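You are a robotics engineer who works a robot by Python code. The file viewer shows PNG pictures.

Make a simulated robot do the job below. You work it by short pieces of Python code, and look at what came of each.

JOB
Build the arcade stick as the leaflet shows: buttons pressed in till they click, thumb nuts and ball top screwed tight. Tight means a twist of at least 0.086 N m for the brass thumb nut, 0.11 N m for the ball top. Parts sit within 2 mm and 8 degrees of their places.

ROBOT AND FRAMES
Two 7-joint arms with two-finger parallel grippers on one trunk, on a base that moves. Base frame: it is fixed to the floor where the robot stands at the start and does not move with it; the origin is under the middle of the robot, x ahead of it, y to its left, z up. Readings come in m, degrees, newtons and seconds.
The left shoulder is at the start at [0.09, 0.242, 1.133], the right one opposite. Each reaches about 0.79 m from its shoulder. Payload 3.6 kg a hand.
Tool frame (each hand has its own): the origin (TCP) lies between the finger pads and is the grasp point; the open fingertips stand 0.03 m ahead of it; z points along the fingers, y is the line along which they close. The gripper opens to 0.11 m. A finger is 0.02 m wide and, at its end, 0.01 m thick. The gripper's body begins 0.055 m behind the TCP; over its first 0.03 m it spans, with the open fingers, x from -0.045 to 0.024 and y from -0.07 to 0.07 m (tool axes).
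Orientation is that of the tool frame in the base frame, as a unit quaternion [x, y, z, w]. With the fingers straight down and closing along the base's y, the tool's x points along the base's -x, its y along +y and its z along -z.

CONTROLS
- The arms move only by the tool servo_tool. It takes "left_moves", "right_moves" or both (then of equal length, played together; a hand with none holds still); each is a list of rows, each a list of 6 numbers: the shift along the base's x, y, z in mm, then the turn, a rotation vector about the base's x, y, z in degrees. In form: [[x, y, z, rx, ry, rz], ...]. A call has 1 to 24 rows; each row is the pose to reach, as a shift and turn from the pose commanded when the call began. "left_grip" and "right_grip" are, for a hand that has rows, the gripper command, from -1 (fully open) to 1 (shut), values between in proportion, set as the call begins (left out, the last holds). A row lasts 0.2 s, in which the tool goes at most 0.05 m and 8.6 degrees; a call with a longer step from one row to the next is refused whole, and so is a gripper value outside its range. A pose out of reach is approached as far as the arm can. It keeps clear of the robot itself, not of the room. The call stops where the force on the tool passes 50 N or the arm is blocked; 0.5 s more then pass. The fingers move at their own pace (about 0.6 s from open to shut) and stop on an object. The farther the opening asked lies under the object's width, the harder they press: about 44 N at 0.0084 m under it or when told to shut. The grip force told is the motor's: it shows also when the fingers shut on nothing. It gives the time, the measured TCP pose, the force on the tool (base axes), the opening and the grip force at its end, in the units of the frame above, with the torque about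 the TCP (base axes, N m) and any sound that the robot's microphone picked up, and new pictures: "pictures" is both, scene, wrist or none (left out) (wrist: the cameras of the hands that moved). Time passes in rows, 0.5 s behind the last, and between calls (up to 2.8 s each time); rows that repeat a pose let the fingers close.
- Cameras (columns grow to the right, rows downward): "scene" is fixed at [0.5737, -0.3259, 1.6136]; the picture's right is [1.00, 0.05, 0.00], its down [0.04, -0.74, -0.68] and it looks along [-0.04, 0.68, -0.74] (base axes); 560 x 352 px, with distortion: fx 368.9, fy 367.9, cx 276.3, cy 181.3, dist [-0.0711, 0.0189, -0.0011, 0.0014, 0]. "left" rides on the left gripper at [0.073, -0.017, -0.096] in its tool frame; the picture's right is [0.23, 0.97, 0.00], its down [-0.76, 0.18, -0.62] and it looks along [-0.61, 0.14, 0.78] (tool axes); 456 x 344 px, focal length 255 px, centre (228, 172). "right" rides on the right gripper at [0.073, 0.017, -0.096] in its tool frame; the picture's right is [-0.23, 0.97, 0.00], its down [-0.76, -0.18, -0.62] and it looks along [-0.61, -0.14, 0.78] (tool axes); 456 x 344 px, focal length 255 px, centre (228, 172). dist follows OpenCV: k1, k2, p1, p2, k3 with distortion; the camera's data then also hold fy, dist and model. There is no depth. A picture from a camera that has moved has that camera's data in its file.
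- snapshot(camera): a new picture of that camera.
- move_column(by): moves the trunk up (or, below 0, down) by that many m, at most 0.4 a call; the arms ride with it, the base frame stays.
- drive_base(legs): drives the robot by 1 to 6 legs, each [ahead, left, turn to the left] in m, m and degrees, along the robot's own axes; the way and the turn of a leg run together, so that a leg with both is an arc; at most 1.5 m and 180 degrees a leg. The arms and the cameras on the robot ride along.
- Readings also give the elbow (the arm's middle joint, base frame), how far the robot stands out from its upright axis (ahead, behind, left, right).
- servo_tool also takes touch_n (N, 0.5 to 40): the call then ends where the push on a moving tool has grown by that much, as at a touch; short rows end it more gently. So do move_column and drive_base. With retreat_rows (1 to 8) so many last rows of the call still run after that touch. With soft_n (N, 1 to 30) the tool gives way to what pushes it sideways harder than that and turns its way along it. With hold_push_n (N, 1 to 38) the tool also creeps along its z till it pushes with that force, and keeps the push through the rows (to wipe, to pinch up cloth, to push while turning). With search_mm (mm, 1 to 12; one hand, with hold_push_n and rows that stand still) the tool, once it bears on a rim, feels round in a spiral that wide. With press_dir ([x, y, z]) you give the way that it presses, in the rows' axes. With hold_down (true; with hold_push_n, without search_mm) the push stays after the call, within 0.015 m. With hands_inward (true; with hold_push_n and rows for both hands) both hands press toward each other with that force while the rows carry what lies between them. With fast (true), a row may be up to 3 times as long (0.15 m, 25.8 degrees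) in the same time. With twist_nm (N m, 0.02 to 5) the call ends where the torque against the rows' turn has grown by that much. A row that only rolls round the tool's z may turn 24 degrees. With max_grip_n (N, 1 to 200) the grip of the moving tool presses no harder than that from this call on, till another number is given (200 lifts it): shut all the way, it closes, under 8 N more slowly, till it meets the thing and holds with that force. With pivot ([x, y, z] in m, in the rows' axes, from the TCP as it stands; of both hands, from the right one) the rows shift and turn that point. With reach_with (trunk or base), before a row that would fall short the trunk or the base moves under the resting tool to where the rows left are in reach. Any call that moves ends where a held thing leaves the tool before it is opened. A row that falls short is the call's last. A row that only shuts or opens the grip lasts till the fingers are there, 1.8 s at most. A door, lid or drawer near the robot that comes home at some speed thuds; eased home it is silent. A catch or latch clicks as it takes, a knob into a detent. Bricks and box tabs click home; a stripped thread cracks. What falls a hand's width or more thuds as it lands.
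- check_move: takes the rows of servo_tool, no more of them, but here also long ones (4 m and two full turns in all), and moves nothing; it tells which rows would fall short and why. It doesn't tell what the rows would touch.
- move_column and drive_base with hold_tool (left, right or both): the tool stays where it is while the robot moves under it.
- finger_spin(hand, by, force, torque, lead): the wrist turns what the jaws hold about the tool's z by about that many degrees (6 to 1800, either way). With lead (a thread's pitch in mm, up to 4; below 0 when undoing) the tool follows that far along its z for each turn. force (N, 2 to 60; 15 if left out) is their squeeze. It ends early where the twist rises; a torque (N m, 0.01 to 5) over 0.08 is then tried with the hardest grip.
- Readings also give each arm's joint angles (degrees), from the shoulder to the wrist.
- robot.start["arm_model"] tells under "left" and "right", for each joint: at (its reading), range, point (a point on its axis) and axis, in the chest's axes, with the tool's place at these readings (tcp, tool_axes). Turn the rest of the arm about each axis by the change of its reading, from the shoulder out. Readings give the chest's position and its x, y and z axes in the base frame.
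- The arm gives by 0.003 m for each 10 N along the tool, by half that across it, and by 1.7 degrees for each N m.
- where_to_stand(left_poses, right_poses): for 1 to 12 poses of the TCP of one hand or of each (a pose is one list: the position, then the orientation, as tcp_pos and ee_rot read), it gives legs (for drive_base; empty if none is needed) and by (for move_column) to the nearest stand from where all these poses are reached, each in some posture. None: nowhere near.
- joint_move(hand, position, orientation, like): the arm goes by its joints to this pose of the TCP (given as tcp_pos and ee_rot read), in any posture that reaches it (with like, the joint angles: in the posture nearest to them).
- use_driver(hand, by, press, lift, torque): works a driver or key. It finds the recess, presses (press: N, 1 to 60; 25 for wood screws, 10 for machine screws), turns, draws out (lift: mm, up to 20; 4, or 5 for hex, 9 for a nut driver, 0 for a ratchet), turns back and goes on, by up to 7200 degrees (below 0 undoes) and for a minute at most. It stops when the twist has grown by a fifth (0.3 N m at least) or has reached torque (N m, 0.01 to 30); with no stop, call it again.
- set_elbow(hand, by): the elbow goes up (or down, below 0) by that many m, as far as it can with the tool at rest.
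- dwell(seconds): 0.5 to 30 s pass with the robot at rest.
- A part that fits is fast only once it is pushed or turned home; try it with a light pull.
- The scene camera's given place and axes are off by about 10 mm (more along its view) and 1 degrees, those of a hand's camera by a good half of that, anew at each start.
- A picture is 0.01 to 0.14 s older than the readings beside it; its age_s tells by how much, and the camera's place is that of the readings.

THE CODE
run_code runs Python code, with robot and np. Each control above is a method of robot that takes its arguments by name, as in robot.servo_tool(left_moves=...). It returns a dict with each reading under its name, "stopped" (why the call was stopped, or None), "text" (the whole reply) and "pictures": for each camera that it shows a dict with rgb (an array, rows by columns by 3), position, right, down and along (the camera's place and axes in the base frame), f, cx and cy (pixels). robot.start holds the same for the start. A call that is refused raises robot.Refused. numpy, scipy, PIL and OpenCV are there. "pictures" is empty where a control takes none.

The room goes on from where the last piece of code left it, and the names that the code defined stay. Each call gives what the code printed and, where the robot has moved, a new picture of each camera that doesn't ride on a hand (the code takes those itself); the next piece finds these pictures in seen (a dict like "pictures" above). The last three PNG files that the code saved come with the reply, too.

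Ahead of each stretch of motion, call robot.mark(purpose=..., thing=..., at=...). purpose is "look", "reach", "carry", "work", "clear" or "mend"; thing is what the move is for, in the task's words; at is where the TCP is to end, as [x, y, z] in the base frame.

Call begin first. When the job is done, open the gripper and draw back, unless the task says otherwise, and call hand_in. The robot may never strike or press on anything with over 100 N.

Request:
begin()

```text
The code runs in /workdir/runs/start0.
time_s: 0.0
left_tcp_pos: [0.3478, 0.4363, 1.104]
left_ee_rot: [0.0, 1.0, 0.0, 0.001]
left_contact_force: [-0.1, -0.5, 0.8]
left_moment: [-0.03, -0.02, 0.0]
left_opening: 0.1099
left_gripper_force: 0.1
left_joint angles: [28.0, 127.3, -10.3, 117.8, 155.9, -98.2, 46.1]
left_elbow: [0.0652, 0.4956, 1.3192]
right_tcp_pos: [0.3488, 0.012, 1.1203]
right_ee_rot: [0.001, 1.0, -0.001, -0.001]
right_contact_force: [-0.6, 0.2, -0.6]
right_moment: [-0.02, -0.02, 0.03]
right_opening: 0.1098
right_gripper_force: 0.0
right_joint angles: [129.0, 11.4, -82.8, 107.2, -98.0, 114.3, -119.4]
right_elbow: [0.361, -0.2757, 1.2807]
trunk travel left (down, up): [-0.25, 0.513]
robot x, y, heading: [0.0019, -0.0002, -0.3]
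stands out: [0.434, 0.273, 0.567, 0.331]
chest position: [0.0709, -0.0011, 1.137]
chest axes: [[0.9805, 0.0, -0.1964], [0.0, 1.0, -0.0002], [0.1964, 0.0002, 0.9805]]
at 0 s; pictures: scene
```

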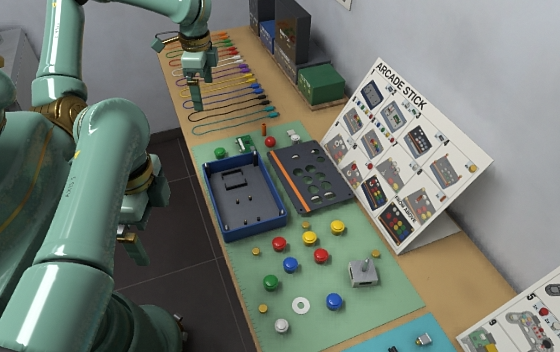

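```python
from PIL import Image
import cv2, json
print(robot.start.keys())
print({k:v for k,v in robot.start.items() if k not in ('pictures','text')})
P={}
for c in ['scene','left','right']:
    r=robot.snapshot(camera=c)
    p=r['pictures'][c]; P[c]=p
    print(c,{k:v for k,v in p.items() if k!='rgb'})
    im=Image.fromarray(p['rgb']); im=im.resize((im.width*3,im.height*3),Image.LANCZOS); im.save(f'{c}0.png')
```

```text
dict_keys(['stopped', 'text', 'time_s', 'left_tcp_pos', 'left_ee_rot', 'left_contact_force', 'left_moment', 'left_opening', 'left_gripper_force', 'left_joint angles', 'left_elbow', 'right_tcp_pos', 'right_ee_rot', 'right_contact_force', 'right_moment', 'right_opening', 'right_gripper_force', 'right_joint angles', 'right_elbow', 'trunk travel left (down, up)', 'robot x, y, heading', 'stands out', 'chest position', 'chest axes', 'pictures', 'arm_model'])
{'stopped': None, 'time_s': 0.0, 'left_tcp_pos': [0.3478, 0.4363, 1.104], 'left_ee_rot': [0.0, 1.0, 0.0, 0.001], 'left_contact_force': [-0.1, -0.5, 0.8], 'left_moment': [-0.03, -0.02, 0.0], 'left_opening': 0.1099, 'left_gripper_force': 0.1, 'left_joint angles': [28.0, 127.3, -10.3, 117.8, 155.9, -98.2, 46.1], 'left_elbow': [0.0652, 0.4956, 1.3192], 'right_tcp_pos': [0.3488, 0.012, 1.1203], 'right_ee_rot': [0.001, 1.0, -0.001, -0.001], 'right_contact_force': [-0.6, 0.2, -0.6], 'right_moment': [-0.02, -0.02, 0.03], 'right_opening': 0.1098, 'right_gripper_force': 0.0, 'right_joint angles': [129.0, 11.4, -82.8, 107.2, -98.0, 114.3, -119.4], 'right_elbow': [0.361, -0.2757, 1.2807], 'trunk travel left (down, up)': [-0.25, 0.513], 'robot x, y, heading': [0.0019, -0.0002, -0.3], 'stands out': [0.434, 0.273, 0.567, 0.331], 'chest position': [0.0709, -0.0011, 1.137], 'chest axes': [[0.9805, 0.0, -0.1964], [0.0, 1.0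, -0.0002], [0.1964, 0.0002, 0.9805]], 'arm_model': {'left': {'at': [27.99, 127.32, -10.33, 117.78, 155.92, -98.19, 46.14], 'range': [[-66.0, 170.0], [-23.0, 147.0], [-147.0, 147.0], [2.0, 144.0], [-164.0, 164.0], [-164.0, 164.0], [-172.0, 172.0]], 'point': [[0.0194, 0.1735, 0.0002], [0.0194, 0.2415, 0.0002], [-0.0072, 0.3159, 0.0503], [-0.0422, 0.4928, 0.1771], [0.0517, 0.4895, 0.1999], [0.2398, 0.4357, 0.2092], [0.2507, 0.4358, 0.1553]], 'axis': [[0.0, -1.0, -0.0002], [0.8828, -0.0001, 0.4697], [0.2848, -0.7952, -0.5353], [0.2091, 0.5965, -0.7749], [-0.9604, 0.2745, -0.0479], [-0.7108, -0.6008, 0.3659], [-0.1984, -0.001, 0.9801]], 'slides': [False, False, False, False, False, False, False], 'tcp': [0.2775, 0.4359, 0.023], 'tool_axes': [[-0.9801, -0.0005, -0.1984], [-0.0007, 1.0, 0.0008], [0.1984, 0.001, -0.9801]]}, 'right': {'at': [128.96, 11.43, -82.83, 107.18, -98.03, 114.29, -119.41], 'range': [[-66.0, 170.0], [-23.0, 147.0], [-147.0, 147.0], [2.0, 144.0], [-164.0, 164.0], [-164.0, 164.0], [-172.0, 172.0]], 'point': [[0.0194, -0.1739, 0.0002], [0.0194, -0.2419, 0.0001], [0.0907, -0.2605, 0.0579], [0.2593, -0.2754, 0.199], [0.267, -0.1815, 0.2207], [0.2368, 0.0119, 0.2264], [0.2476, 0.0119, 0.1724]], 'axis': [[0.0, -1.0, -0.0002], [0.6292, 0.0002, -0.7773], [0.7619, -0.1982, 0.6167], [-0.6435, -0.1225, 0.7556], [-0.1541, 0.9876, 0.0289], [-0.6422, 0.4249, -0.638], [0.1956, 0.0002, -0.9807]], 'slides': [False, False, False, False, False, False, False], 'tcp': [0.274, 0.0119, 0.04], 'tool_axes': [[-0.9807, -0.0005, -0.1956], [-0.0005, 1.0, 0.0001], [0.1956, 0.0002, -0.9807]]}}}
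scene {'position': array([ 0.5737, -0.3259,  1.6136]), 'right': array([0.9986, 0.0521, 0.    ]), 'down': array([ 0.0383, -0.7353, -0.6767]), 'along': array([-0.0352,  0.6757, -0.7363]), 'f': 368.9, 'cx': 276.3, 'cy': 181.3, 'fy': 367.9, 'dist': array([-0.0711,  0.0189, -0.0011,  0.0014,  0.    ]), 'model': 'radial', 'age_s': 0.034}
left {'position': array([0.2756, 0.4191, 1.2015]), 'right': array([-2.289e-01,  9.734e-01,  9.000e-04]), 'down': array([0.7596, 0.178 , 0.6256]), 'along': array([ 0.6089,  0.1438, -0.7801]), 'f': 255.3, 'cx': 228.0, 'cy': 172.0, 'age_s': 0.038}
right {'position': array([0.2742, 0.0319, 1.2177]), 'right': array([ 0.2273,  0.9739, -0.0019]), 'down': array([ 0.7623, -0.1768,  0.6227]), 'along': array([ 0.6061, -0.1429, -0.7825]), 'f': 255.3, 'cx': 228.0, 'cy': 172.0, 'age_s': 0.017}
at 0 s; pictures: scene0.png, left0.png, right0.png
```

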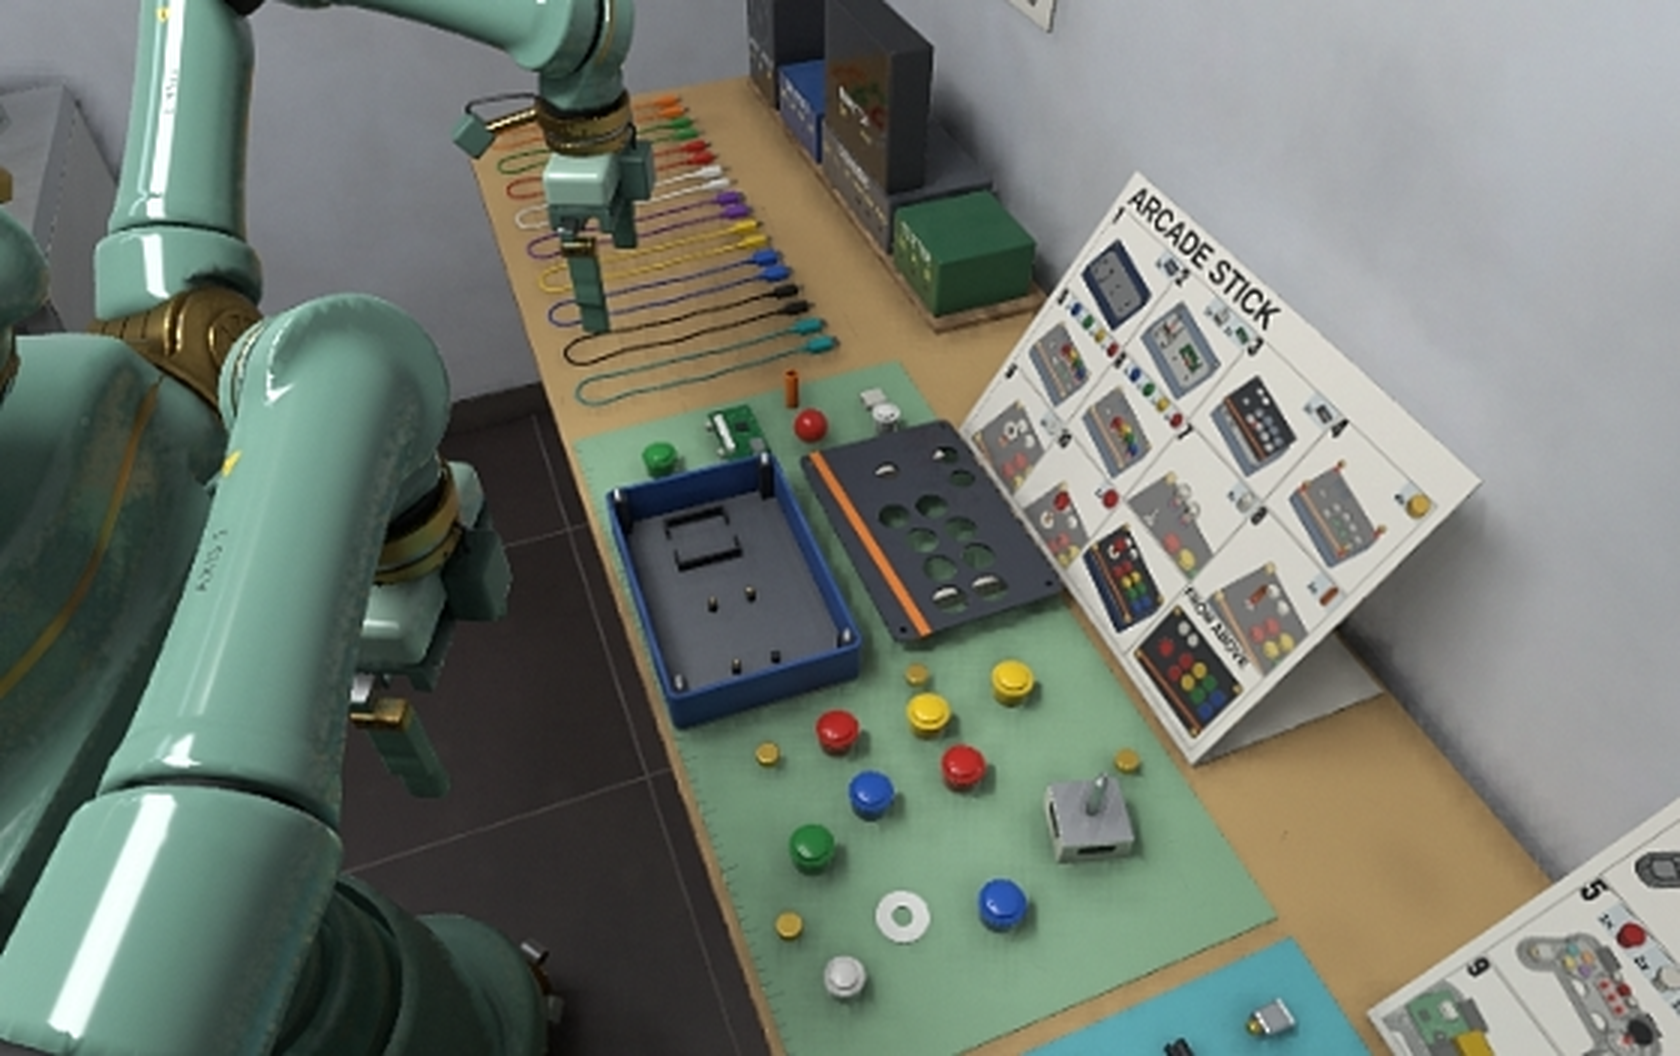

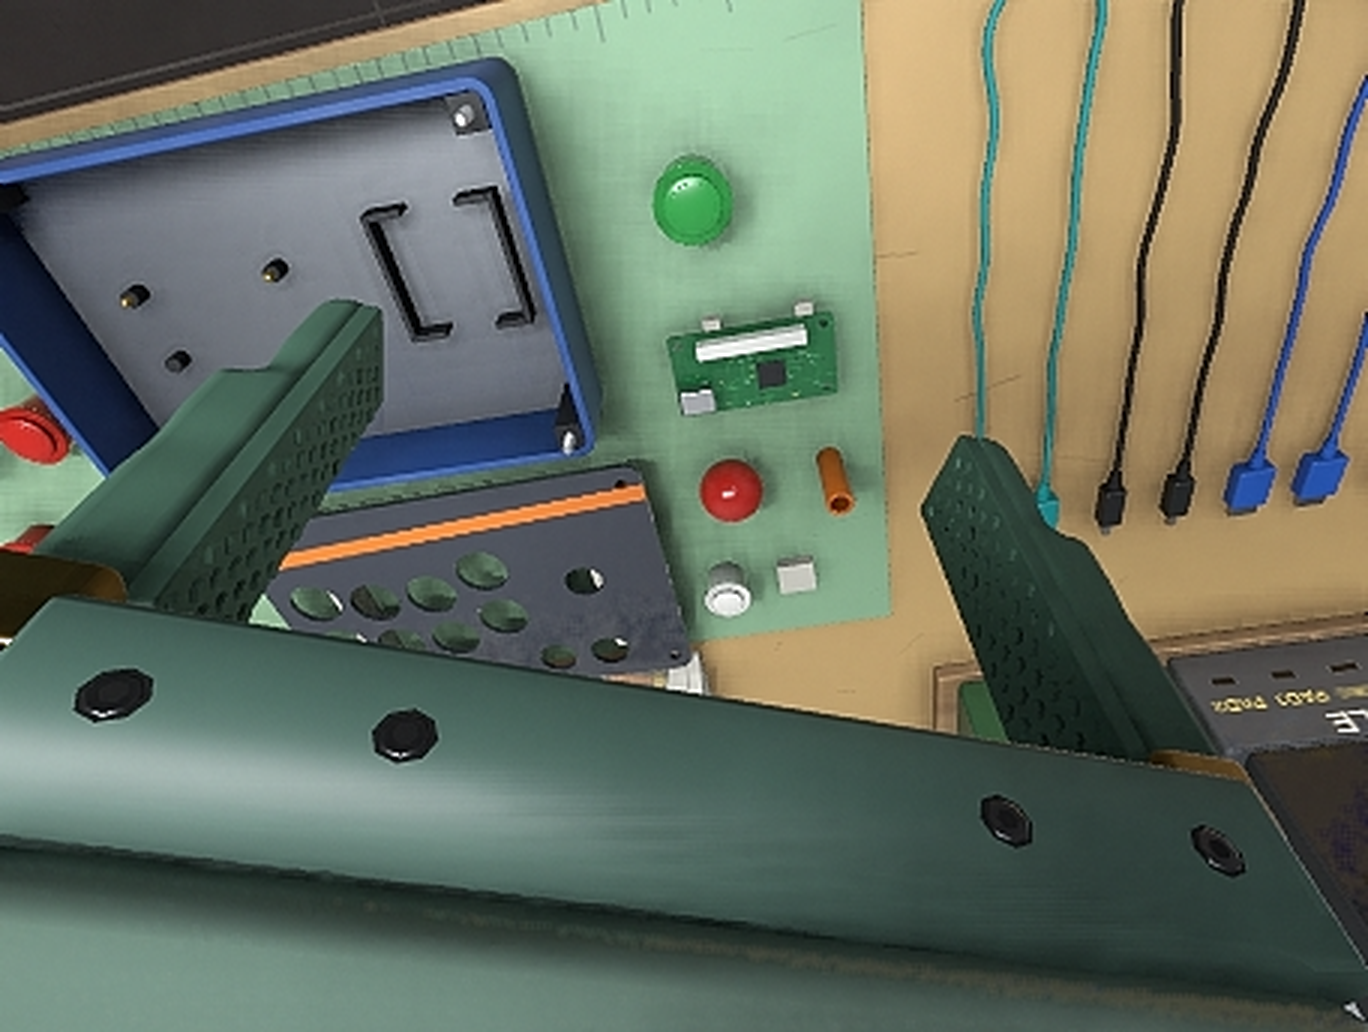

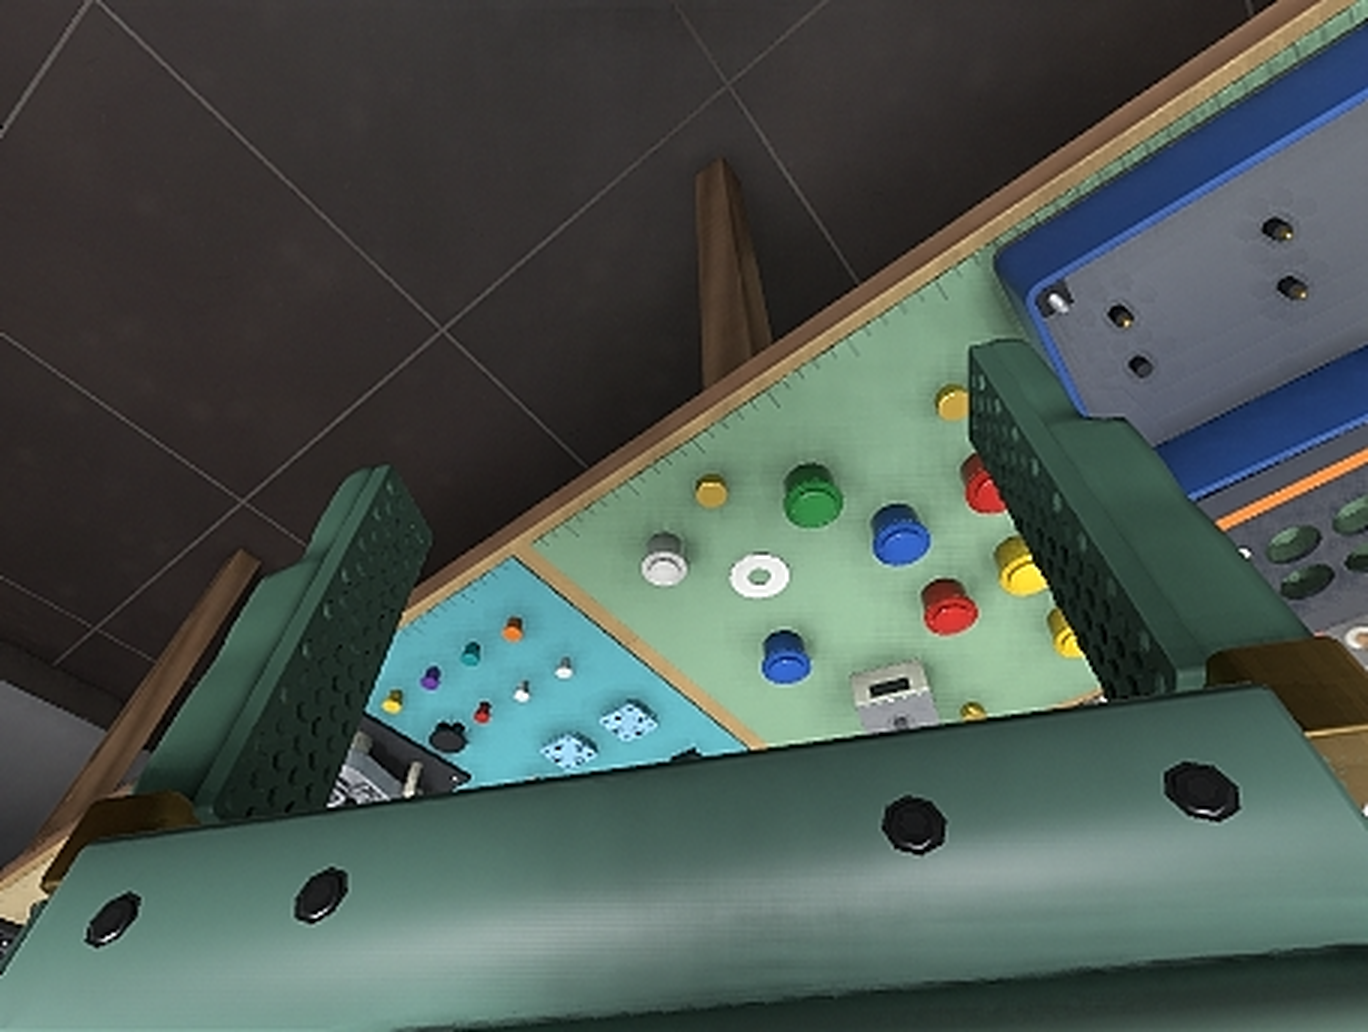

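```python
ims=[robot.snapshot(camera='scene')['pictures']['scene']['rgb'].astype(float) for i in range(8)]
print(np.std(ims,axis=0).mean())
S0=np.mean(ims,axis=0).astype(np.uint8)
src=np.float32([[1136,172],[1481,482],[1194,765],[962,424]])/3-1/3
W,H=1500,1300
dst=np.float32([[0,0],[W,0],[W,H],[0,H]])
M=cv2.getPerspectiveTransform(src,dst)
out=cv2.warpPerspective(S0,M,(W,H),flags=cv2.INTER_LANCZOS4)
Image.fromarray(out).save('leaf.png')
```

```text
0.7112960953783667
at 0 s; pictures: leaf.png
```

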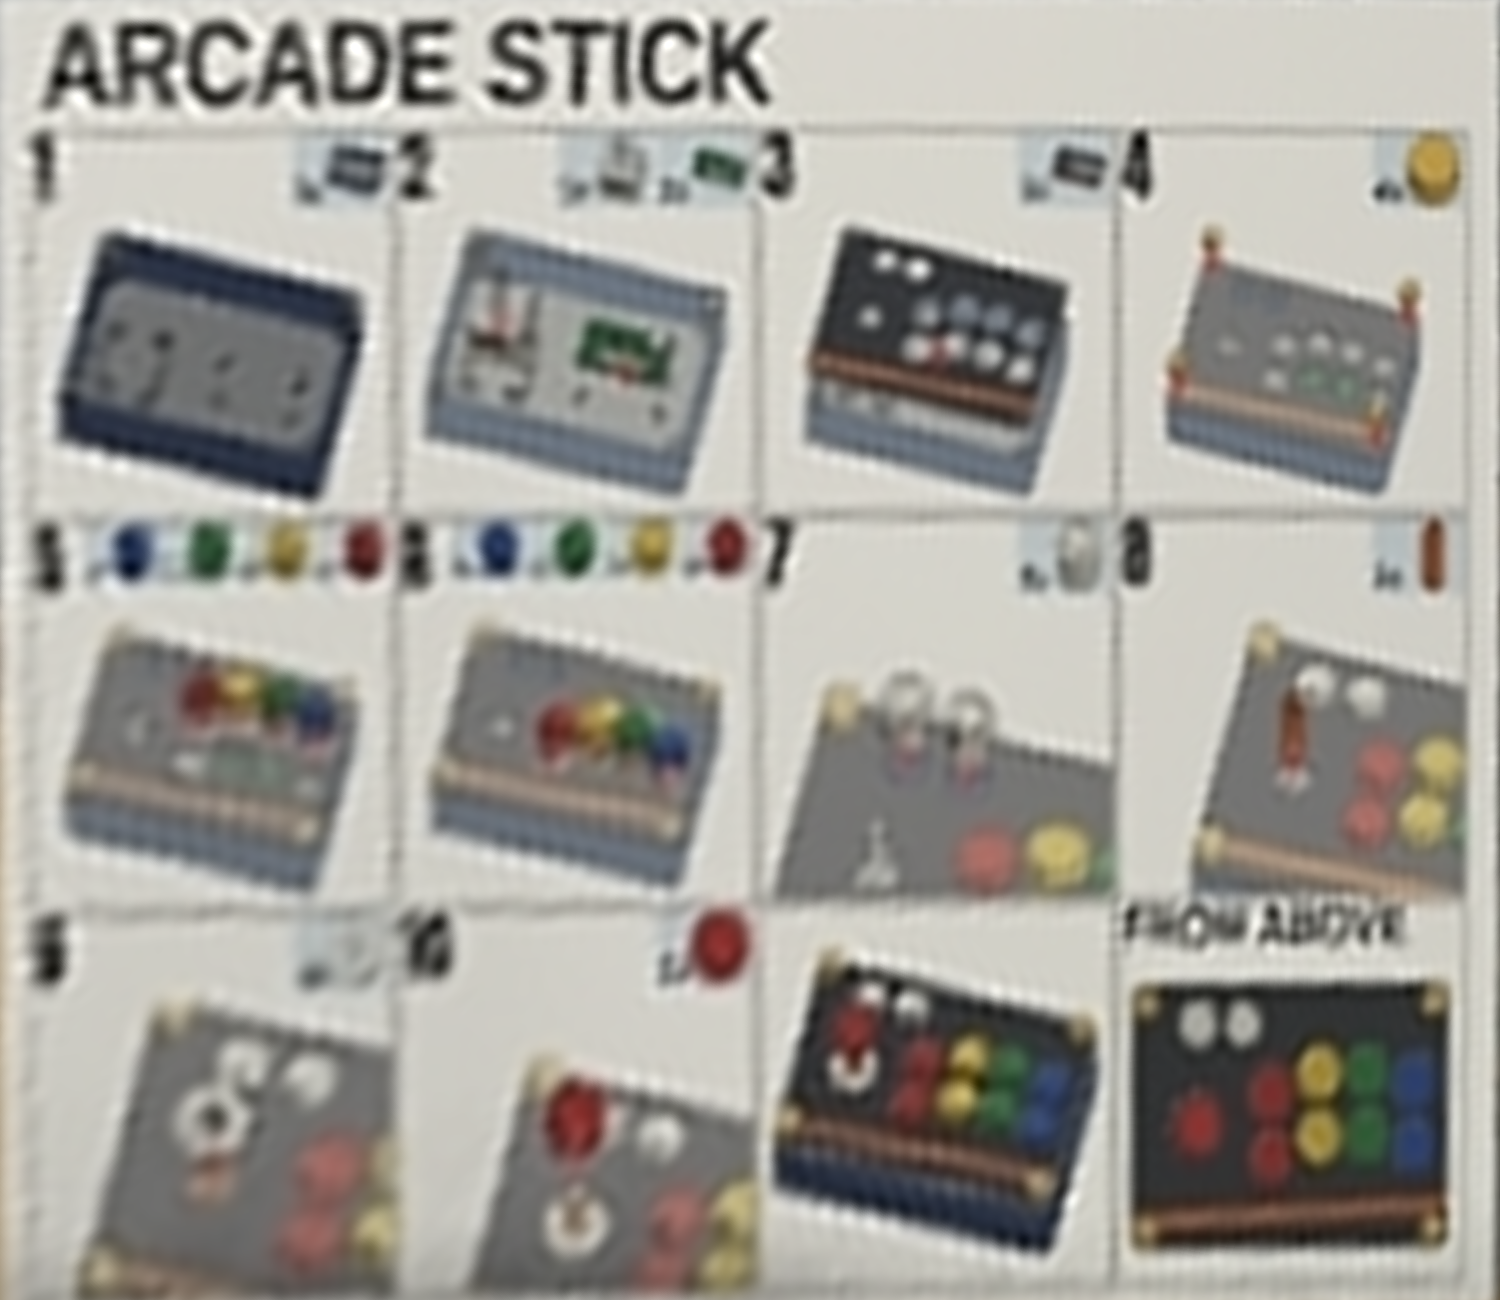

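```python
from scipy.spatial.transform import Rotation as Rot
from scipy.optimize import least_squares
np.set_printoptions(precision=4,suppress=True,linewidth=160)
def ray(p,u,v):
    if 'dist' in p and p.get('dist') is not None:
        K=np.array([[p['f'],0,p['cx']],[0,p['fy'],p['cy']],[0,0,1]])
        x,y=cv2.undistortPoints(np.array([[[u,v]]],float),K,np.array(p['dist']))[0,0]
    else:
        x=(u-p['cx'])/p['f'];y=(v-p['cy'])/p['f']
    d=np.array(p['along'])+x*np.array(p['right'])+y*np.array(p['down'])
    return np.array(p['position']),d/np.linalg.norm(d)
def proj(p,X):
    X=np.atleast_2d(X)-p['position']
    c=np.stack([X@p['right'],X@p['down'],X@p['along']],1)
    x=c[:,0]/c[:,2];y=c[:,1]/c[:,2]
    if 'dist' in p:
        k1,k2,p1,p2,k3=p['dist'];r2=x*x+y*y;rad=1+k1*r2+k2*r2*r2+k3*r2**3
        x,y=x*rad+2*p1*x*y+p2*(r2+2*x*x),y*rad+p1*(r2+2*y*y)+2*p2*x*y
    return np.stack([p['f']*x+p['cx'],p.get('fy',p['f'])*y+p['cy']],1)
def onz(p,u,v,z):
    o,d=ray(p,u,v);return o+d*(z-o[2])/d[2]
def tri(rs):
    A=np.zeros((3,3));b=np.zeros(3)
    for o,d in rs:
        M=np.eye(3)-np.outer(d,d);A+=M;b+=M@o
    X=np.linalg.solve(A,b)
    return X,[np.linalg.norm(np.cross(X-o,d)) for o,d in rs]
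def t3(u,v,s=3): return ((u+.5)/s-.5,(v+.5)/s-.5)
pairs={'green1':{'scene':(659,455),'left':(692,203)},'ball':{'scene':(811,425),'left':(731,490)},'white1':{'scene':(886,411),'left':(728,598)},
'sleeve_top':{'scene':(791,374),'left':(840,503)},'cube':{'scene':(873,396),'left':(797,577)},
'studNL':{'scene':(617,492),'left':(463,118)},'studFL':{'scene':(765,455),'left':(569,441)},'studNR':{'scene':(678,678),'right':(1060,303)},
'green2':{'scene':(812,842),'right':(815,502)},'white2':{'scene':(845,972),'right':(664,567)},'washer':{'scene':(902,915),'right':(759,575)},
'nutA':{'scene':(789,924),'right':(711,492)},'blue1':{'scene':(871,790),'right':(902,541)},'blue2':{'scene':(1003,900),'right':(787,664)},'red2':{'scene':(963,762),'right':(950,612)},
'peg1':{'scene':(713,600),'left':(269,277),'right':(1288,235)},'peg2':{'scene':(736,662),'left':(126,302),'right':(1127,322)},
'matFL':{'scene':(901,361),'left':(890,615)},
}
for k,v in pairs.items():
    X,e=tri([ray(P[c],*t3(*uv)) for c,uv in v.items()]);print(k,X,np.round(e,4))
def crop(p,box,s=8,name='c.png',grid=True):
    rgb=p['rgb'] if isinstance(p,dict) else p
    im=Image.fromarray(rgb).crop(box);im=im.resize((im.width*s,im.height*s),Image.BICUBIC)
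    if grid:
        from PIL import ImageDraw
        d=ImageDraw.Draw(im);st=10 if s>=6 else 20
        for u in range((box[0]//st+1)*st,box[2],st):
            x=(u-box[0]+.5)*s;d.line([x,0,x,8],fill=(255,255,0));d.text((x+2,8),str(u),fill=(255,255,0))
        for v in range((box[1]//st+1)*st,box[3],st):
            y=(v-box[1]+.5)*s;d.line([0,y,8,y],fill=(255,255,0));d.text((10,y-5),str(v),fill=(255,255,0))
    if name: im.save(name)
    return im
crop(S0,(190,110,370,255),8,'a.png');crop(P['left'],(190,40,310,230),7,'b.png');crop(S0,(240,205,400,345),8,'c.png')
```

```text
green1 [0.3668 0.4444 0.8906] [0.0028 0.0028]
ball [0.5081 0.5012 0.8814] [0.0056 0.0056]
white1 [0.5823 0.5201 0.8854] [0.0064 0.0064]
sleeve_top [0.4856 0.5494 0.9064] [0.0054 0.0054]
cube [0.5689 0.5597 0.8716] [0.0062 0.0062]
studNL [0.3471 0.3614 0.9229] [0.0012 0.0012]
studFL [0.4714 0.4148 0.9196] [0.0055 0.0055]
studNR [0.4312 0.1543 0.9263] [0.0058 0.0058]
green2 [0.5394 0.046  0.8869] [0.0041 0.0041]
white2 [ 0.567  -0.0467  0.8864] [0.0033 0.0033]
washer [0.6056 0.0046 0.8651] [0.0033 0.0033]
nutA [ 0.5271 -0.0103  0.8759] [0.0028 0.0028]
blue1 [0.5807 0.0914 0.8846] [0.0044 0.0044]
blue2 [0.675  0.011  0.8812] [0.004 0.004]
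red2 [0.6498 0.119  0.8821] [0.0057 0.0057]
peg1 [0.4424 0.2712 0.8774] [0.0065 0.0025 0.0071]
peg2 [0.4693 0.2071 0.8769] [0.0062 0.0029 0.0071]
matFL [0.5981 0.6345 0.8592] [0.0066 0.0066]
at 0 s; pictures: a.png, b.png, c.png
```

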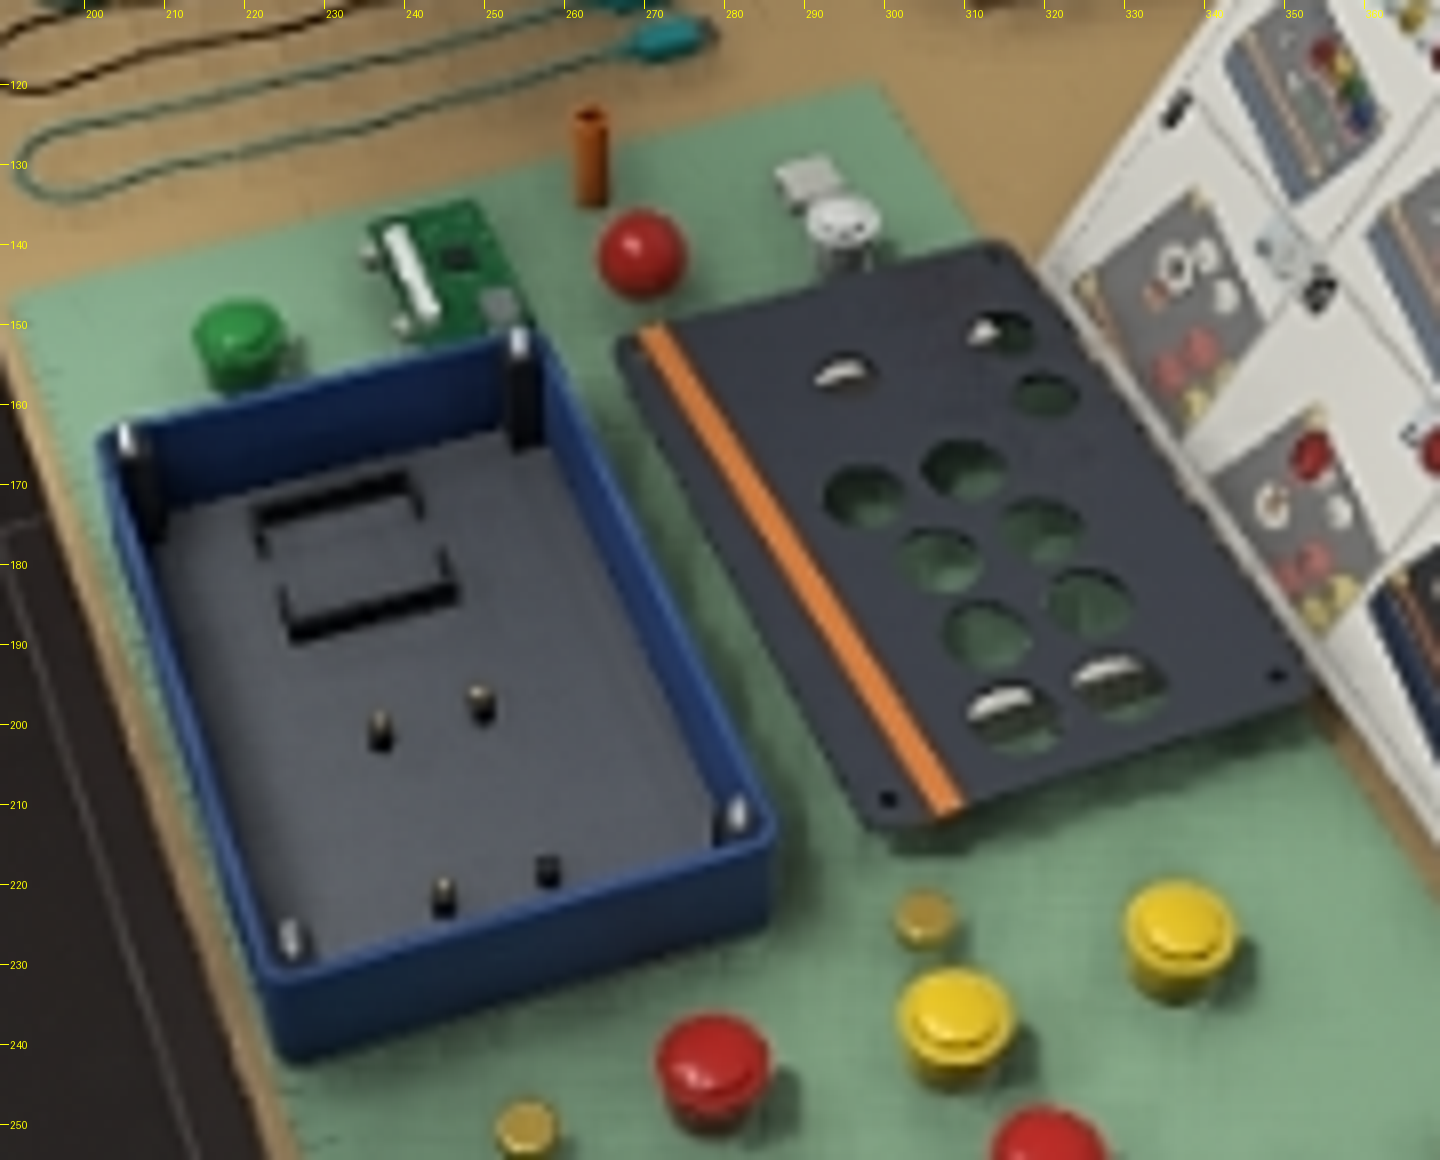

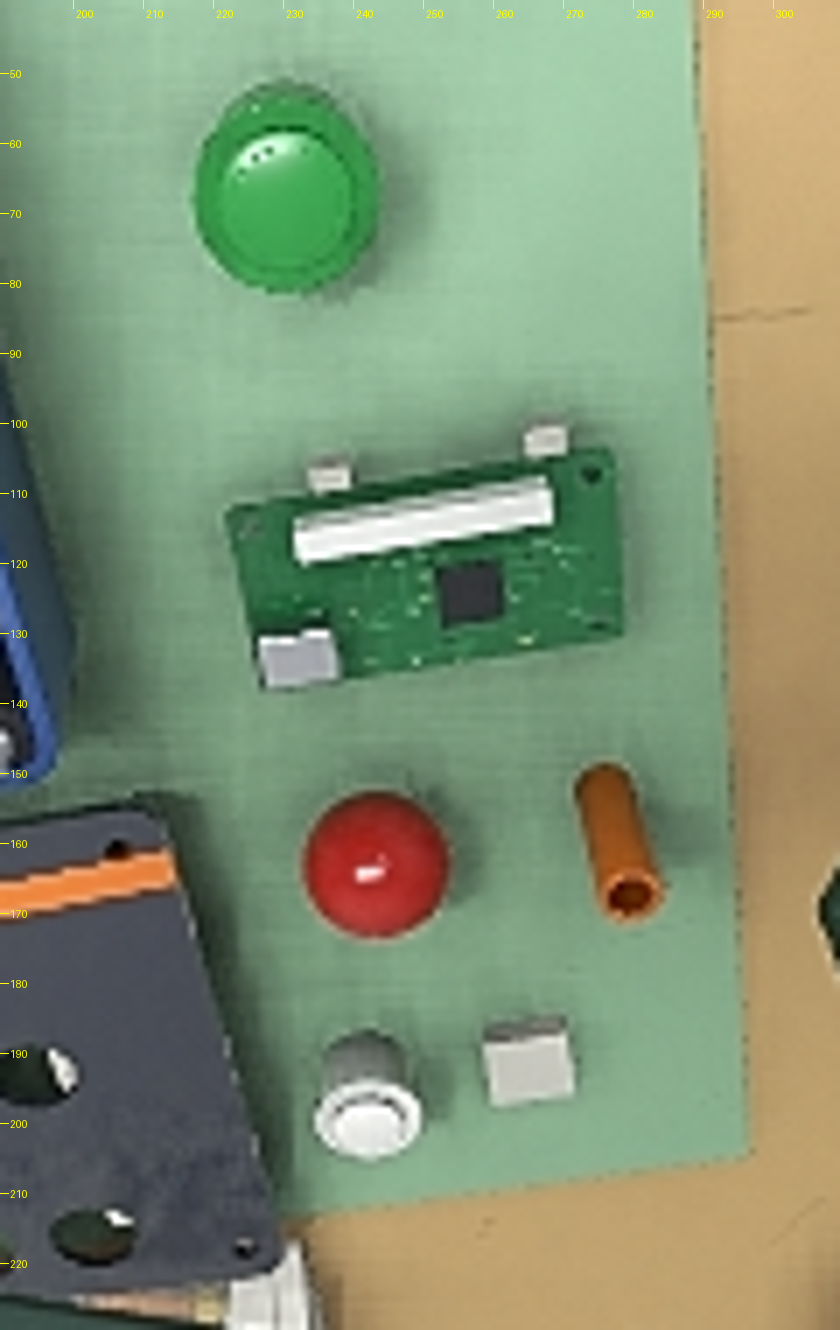

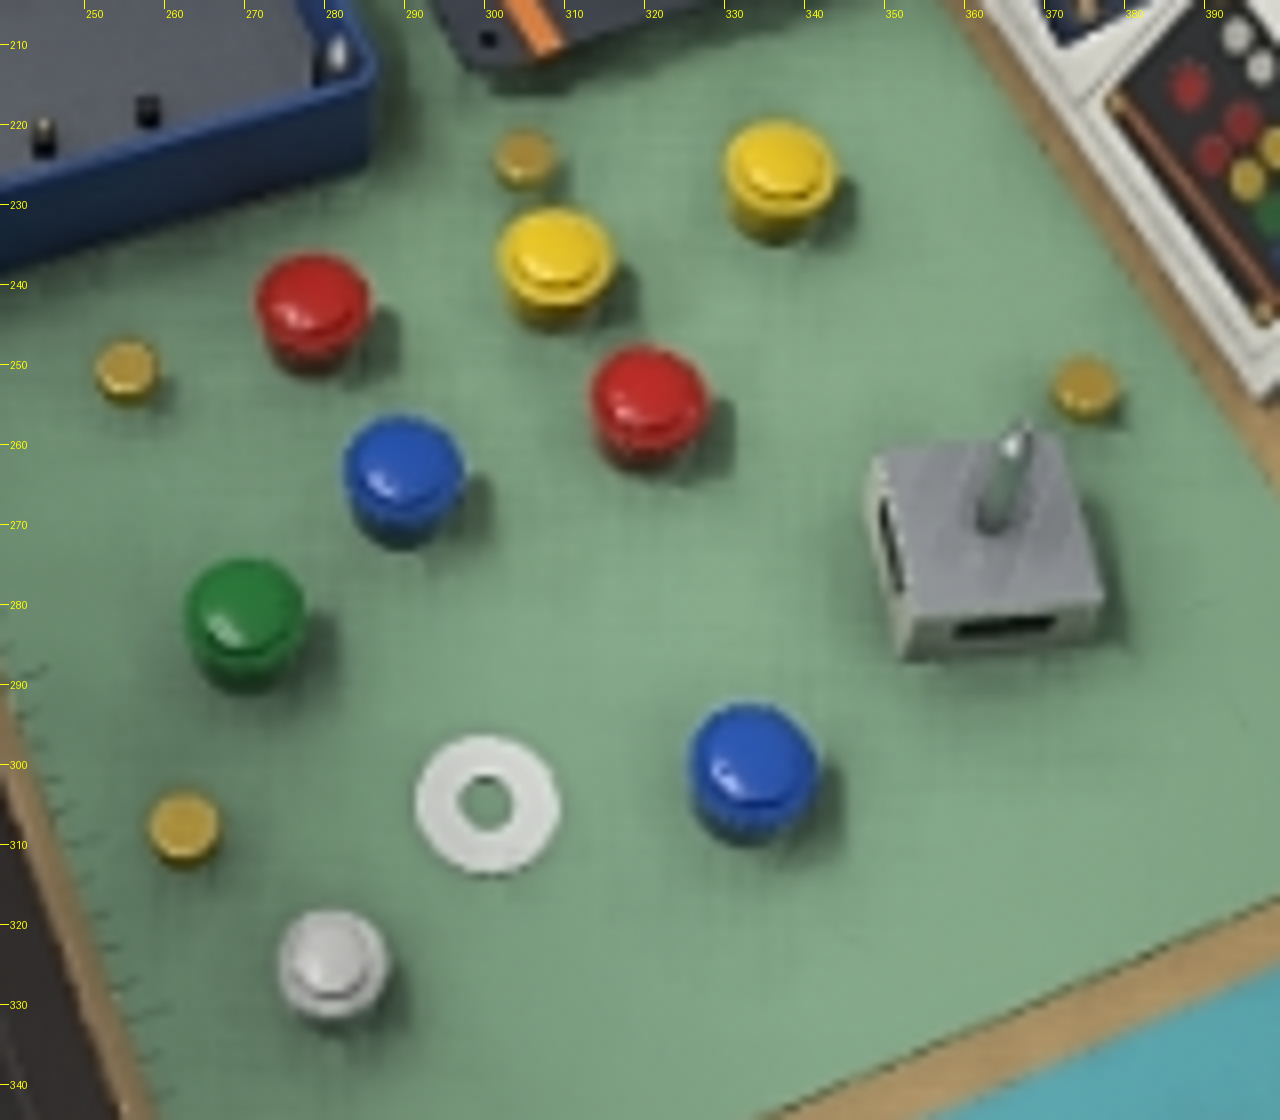

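```python
th=np.radians(22.0);EX=np.array([np.cos(th),np.sin(th),0]);EY=np.array([-np.sin(th),np.cos(th),0]);EZ=np.array([0,0,1.])
def uv(X): return np.array([X@EX,X@EY,X[2]])
def xy(u,v,z): return u*EX+v*EY+z*EZ
print('leg1',uv(onz(P['right'],*t3(715,165),0)),'leg2',uv(onz(P['right'],*t3(250,555),0)))
print('edge',uv(onz(P['right'],*t3(420,600),.86)),uv(onz(P['right'],*t3(1300,5),.86)),uv(onz(P['left'],*t3(0,122),.86)),uv(onz(P['left'],*t3(500,12),.86)))
sc={'stick':((1090,812),.885),'nutB':((767,752),.873),'nutC':((917,673),.873),'nutD':((1126,758),.873),'red1':((837,728),.886),'y1':((928,710),.886),'y2':((1013,678),.886),
'leafBL':((962,424),.862),'leafBR':((1194,765),.862),'panelNL':((803,460),.88),'panelFR':((1060,590),.88),'panelNR':((897,643),.88),'panelFL':((945,421),.88),'basefront':((548,990),0.15),'basefront3':((548,990),0.3)}
for k,(p_,z) in sc.items(): print(k,onz(P['scene'],*t3(*p_),z),uv(onz(P['scene'],*t3(*p_),z)))
for k,v in pairs.items():
    X,e=tri([ray(P[c],*t3(*q)) for c,q in v.items()]);print(k,uv(X))
def Rdown(yaw): # yaw about base z, deg, from the start orientation
    return Rot.from_euler('z',yaw,degrees=True)*Rot.from_quat([0,1,0,0])
def pose(u,v,z,yaw): return list(xy(u,v,z))+list(Rdown(yaw).as_quat())
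L=[pose(.735,.27,.91,22),pose(.51,.28,.91,22),pose(.6,.31,.9,22),pose(.53,.03,.9,22),pose(.70,.11,.9,22),pose(.53,.15,1.03,22)]
Rr=[pose(.735,-.2,.90,22),pose(.75,-.15,.9,22),pose(.51,-.26,.91,22),pose(.53,.16,.92,22),pose(.59,.2,.95,22),pose(.46,.2,.95,22),pose(.53,.16,1.03,22)]
print(robot.where_to_stand(left_poses=L,right_poses=Rr)['text'])
```

```text
leg1 [ 0.5357 -0.2109  0.    ] leg2 [ 0.6123 -1.4463  0.    ]
edge [ 0.4558 -0.4193  0.86  ] [0.4278 0.105  0.86  ] [0.4387 0.0016 0.86  ] [0.4335 0.2124 0.86  ]
stick [0.7439 0.0852 0.885 ] [ 0.7216 -0.1997  0.885 ]
nutB [0.5008 0.1322 0.873 ] [ 0.5139 -0.065   0.873 ]
nutC [0.6173 0.2142 0.873 ] [ 0.6525 -0.0326  0.873 ]
nutD [0.7795 0.1405 0.873 ] [ 0.7754 -0.1617  0.873 ]
red1 [0.5545 0.1488 0.886 ] [ 0.5698 -0.0698  0.886 ]
y1 [0.6251 0.1692 0.886 ] [ 0.643  -0.0773  0.886 ]
y2 [0.6938 0.2036 0.886 ] [ 0.7195 -0.0711  0.886 ]
leafBL [0.6644 0.5397 0.862 ] [0.8182 0.2515 0.862 ]
leafBR [0.8356 0.1433 0.862 ] [ 0.8284 -0.1802  0.862 ]
panelNL [0.5068 0.4579 0.88  ] [0.6414 0.2347 0.88  ]
panelFR [0.7412 0.3043 0.88  ] [0.8013 0.0045 0.88  ]
panelNR [0.6002 0.2391 0.88  ] [ 0.6461 -0.0032  0.88  ]
panelFL [0.6453 0.5227 0.88  ] [0.7941 0.2429 0.88  ]
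basefront [0.1716 0.1939 0.15  ] [0.2317 0.1155 0.15  ]
basefront3 [0.2128 0.1407 0.3   ] [0.25   0.0507 0.3   ]
green1 [0.5065 0.2747 0.8906]
ball [0.6589 0.2743 0.8814]
white1 [0.7348 0.2641 0.8854]
sleeve_top [0.656  0.3275 0.9064]
cube [0.7371 0.3058 0.8716]
studNL [0.4572 0.205  0.9229]
studFL [0.5925 0.208  0.9196]
studNR [ 0.4576 -0.0184  0.9263]
green2 [ 0.5173 -0.1594  0.8869]
white2 [ 0.5083 -0.2557  0.8864]
washer [ 0.5632 -0.2226  0.8651]
nutA [ 0.4849 -0.207   0.8759]
blue1 [ 0.5726 -0.1328  0.8846]
blue2 [ 0.63   -0.2426  0.8812]
red2 [ 0.647  -0.133   0.8821]
peg1 [0.5118 0.0857 0.8774]
peg2 [0.5127 0.0162 0.8769]
matFL [0.7923 0.3643 0.8592]
legs: [[0.225, 0.15, 0.0], [0.0, 0.0, 15.0]]
by: 0.2
at 0 s; pictures: scene
```

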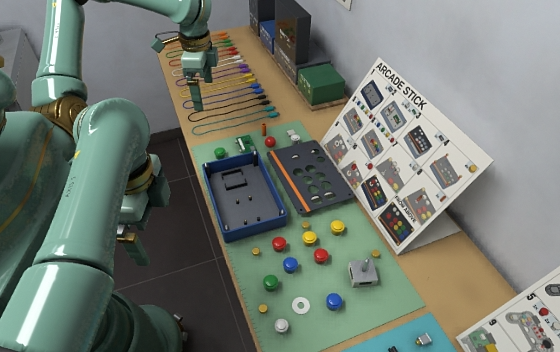

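```python
AM=robot.start['arm_model']
def fk_chest(hand,q,pts=False):
    m=AM[hand];R=np.eye(3);t=np.zeros(3);Ps=[];As=[]
    for i in range(7):
        a=np.array(m['axis'][i]);a=a/np.linalg.norm(a);p=np.array(m['point'][i])
        Ps.append(R@p+t);As.append(R@a)
        Ri=Rot.from_rotvec(a*np.radians(q[i]-m['at'][i])).as_matrix()
        t=R@(p-Ri@p)+t;R=R@Ri
    X=R@np.array(m['tcp'])+t;Rt=R@np.array(m['tool_axes']).T
    return (X,Rt,np.array(Ps),np.array(As)) if pts else (X,Rt)
C0=np.array(robot.start['chest position']);CR0=np.array(robot.start['chest axes']).T
print(CR0@fk_chest('left',AM['left']['at'])[0]+C0, CR0@fk_chest('right',AM['right']['at'])[0]+C0)
print(CR0.T@fk_chest('left',AM['left']['at'])[0]+C0)
print(CR0@fk_chest('left',AM['left']['at'])[1])
print(fk_chest('left',AM['left']['at'],True)[2]@CR0.T+C0)
```

```text
[0.3475 0.4348 1.105 ] [0.3474 0.0108 1.1224]
[0.3385 0.4348 1.2141]
[[-1.     -0.0005  0.002 ]
 [-0.0005  1.      0.0008]
 [-0.002   0.0007 -1.    ]]
[[0.09   0.1724 1.1334]
 [0.09   0.2404 1.1333]
 [0.0737 0.3148 1.1877]
 [0.0643 0.4917 1.3188]
 [0.1609 0.4884 1.3228]
 [0.3471 0.4346 1.2949]
 [0.3472 0.4347 1.2399]]
at 0 s; pictures: none, as the robot has not moved
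```

```python
def ik(hand,X,R,q0,C,CR,it=150,w=0.2):
    Xc=CR.T@(X-C);Rc=CR.T@R
    lo,hi=np.array(AM[hand]['range']).T;q=np.array(q0,float)
    for k in range(it):
        x,r,Ps,As=fk_chest(hand,q,True)
        e=np.r_[Xc-x,w*Rot.from_matrix(Rc@r.T).as_rotvec()]
        if np.linalg.norm(e)<2e-4:break
        J=np.r_[np.cross(As,x-Ps).T,w*As.T]
        n=np.linalg.norm(e)
        if n>.05:e=e*.05/n
        free=np.ones(7,bool)
        for _ in range(3):
            Jf=J*free
            dq=np.degrees(Jf.T@np.linalg.solve(Jf@Jf.T+1e-4*np.eye(6),e))
            bad=((q+dq<lo)|(q+dq>hi))&free
            if not bad.any():break
            free&=~bad
        q=np.clip(q+dq,lo,hi)
    return q,np.linalg.norm(np.r_[Xc-x,w*Rot.from_matrix(Rc@r.T).as_rotvec()])
def stand(u,v,h,dz=0):
    Rz=Rot.from_euler('z',h,degrees=True).as_matrix()
    return xy(u,v,dz)+Rz@(C0-[0.0019,0,0]),Rz@CR0
TL={'white1':(.735,.264,.91),'green1':(.506,.275,.91),'pcb':(.58,.29,.9),'pcbseat':(.53,.05,.9),'panel':(.72,.12,.905),'panel_hi':(.53,.11,1.02),'ballhi':(.52,.16,1.02),'NL':(.457,.205,.95),'FL':(.59,.205,.95)}
TR={'stick':(.72,-.2,.9),'nutD':(.775,-.162,.895),'white2':(.508,-.256,.91),'y2':(.72,-.07,.91),'seat':(.52,.16,.9),'seat_hi':(.52,.16,1.0),'NL':(.457,.205,.95),'FL':(.59,.205,.95),'NR':(.457,-.02,.95)}
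for st in [(.15,.05,22),(.19,.05,22),(.22,.05,22)]:
    C,CR=stand(*st);print(st)
    for hand,T in (('left',TL),('right',TR)):
        for k,p_ in T.items():
            q,e=ik(hand,xy(*p_),Rdown(22).as_matrix(),AM[hand]['at'],C,CR)
            print('  ',hand,k,np.round(q),round(e,4))
```

```text
(0.15, 0.05, 22)
   left white1 [-63. 143.  61.  87. 126. -80.  68.] 0.0211
   left green1 [-31. 145.  25. 138. 110. -49.  90.] 0.0001
   left pcb [-37. 145.  26. 122. 121. -52.  74.] 0.0001
   left pcbseat [-51. 146.  57. 133. 109. -53. 106.] 0.1087
   left panel [-48. 139.  50. 113. 115. -50.  76.] 0.1363
   left panel_hi [-58. 142.  84. 128. 133. -92. 116.] 0.0456
   left ballhi [-55. 145.  81. 127. 139. -99. 119.] 0.0
   left NL [-48. 142.  60. 141. 124. -78. 116.] 0.0146
   left FL [-50. 145.  57. 117. 127. -78.  94.] 0.0
   right stick [ 107.   40. -107.   84. -112.   92. -164.] 0.0001
   right nutD [ 104.   26. -106.   64. -109.   93. -172.] 0.0
   right white2 [ 112.   76. -110.  136. -125.   98. -150.] 0.0
   right y2 [ 106.   23. -104.   80. -111.   94. -153.] 0.0
   right seat [ 105.   -8. -101.   94. -115.   94. -107.] 0.0
   right seat_hi [ 116.   -7.  -93.   93. -107.  102. -113.] 0.0002
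   right NL [ 111.  -17.  -95.   93. -111.   98. -100.] 0.0
   right FL [ 110.  -17.  -99.   68. -108.   99. -128.] 0.0001
   right NR [ 110.   25.  -96.  136. -116.   99. -100.] 0.0001
(0.19, 0.05, 22)
   left white1 [-61. 145.  57.  92. 128. -81.  73.] 0.0002
   left green1 [-29. 147.  23. 141. 112. -47.  89.] 0.0179
   left pcb [-34. 143.  25. 130. 113. -51.  82.] 0.0
   left pcbseat [-51. 145.  58. 138. 106. -53. 111.] 0.1103
   left panel [-55. 147.  56. 108. 118. -61.  84.] 0.0793
   left panel_hi [-57. 141.  85. 135. 134. -90. 121.] 0.0475
   left ballhi [-54. 145.  83. 135. 139. -98. 127.] 0.0
   left NL [ -66.  143.   78.  136.  136. -100.  127.] 0.0576
   left FL [-42. 147.  49. 126. 125. -69.  96.] 0.0
   right stick [ 108.   45. -107.   96. -114.   92. -158.] 0.0
   right nutD [ 106.   33. -106.   79. -111.   92. -163.] 0.0001
   right white2 [ 102.   80. -100.  141. -126.  103. -152.] 0.0123
   right y2 [ 107.   27. -104.   92. -113.   94. -145.] 0.0001
   right seat [ 105.   -9. -101.  100. -116.   94. -100.] 0.0
   right seat_hi [ 116.   -7.  -91.  100. -108.  102. -105.] 0.0001
   right NL [ 111.  -19.  -94.   98. -111.   97.  -93.] 0.0
   right FL [ 110.  -16.  -98.   77. -109.   98. -119.] 0.0
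   right NR [ 110.   22.  -95.  143. -117.   99.  -90.] 0.0
(0.22, 0.05, 22)
   left white1 [-55. 143.  51. 100. 127. -75.  75.] 0.0
   left green1 [-30. 147.  23. 144. 113. -47.  90.] 0.0306
   left pcb [-32. 141.  23. 137. 108. -51.  88.] 0.0
   left pcbseat [-48. 144.  57. 143. 105. -52. 114.] 0.1171
   left panel [-55. 147.  56. 112. 117. -62.  88.] 0.0708
   left panel_hi [-56. 140.  86. 140. 134. -88. 124.] 0.0508
   left ballhi [-54. 145.  86. 140. 140. -98. 133.] 0.0
   left NL [ -66.  147.   78.  138.  138. -100.  132.] 0.0734
   left FL [-40. 146.  49. 133. 123. -68. 102.] 0.0
   right stick [ 108.   49. -107.  104. -116.   92. -153.] 0.0
   right nutD [ 106.   37. -106.   89. -113.   92. -157.] 0.0
   right white2 [  97.   84.  -95.  143. -126.  104. -153.] 0.0238
   right y2 [ 107.   30. -104.  100. -115.   94. -139.] 0.0
   right seat [ 105.  -10. -100.  104. -117.   94.  -94.] 0.0
   right seat_hi [ 116.   -9.  -90.  104. -108.  102.  -99.] 0.0
   right NL [ 111.  -21.  -94.  102. -112.   97.  -88.] 0.0
   right FL [ 111.  -15.  -97.   83. -110.   98. -113.] 0.0
   right NR [  89.   14.  -80.  138. -136.  133. -105.] 0.0317
at 0 s; pictures: none, as the robot has not moved
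```

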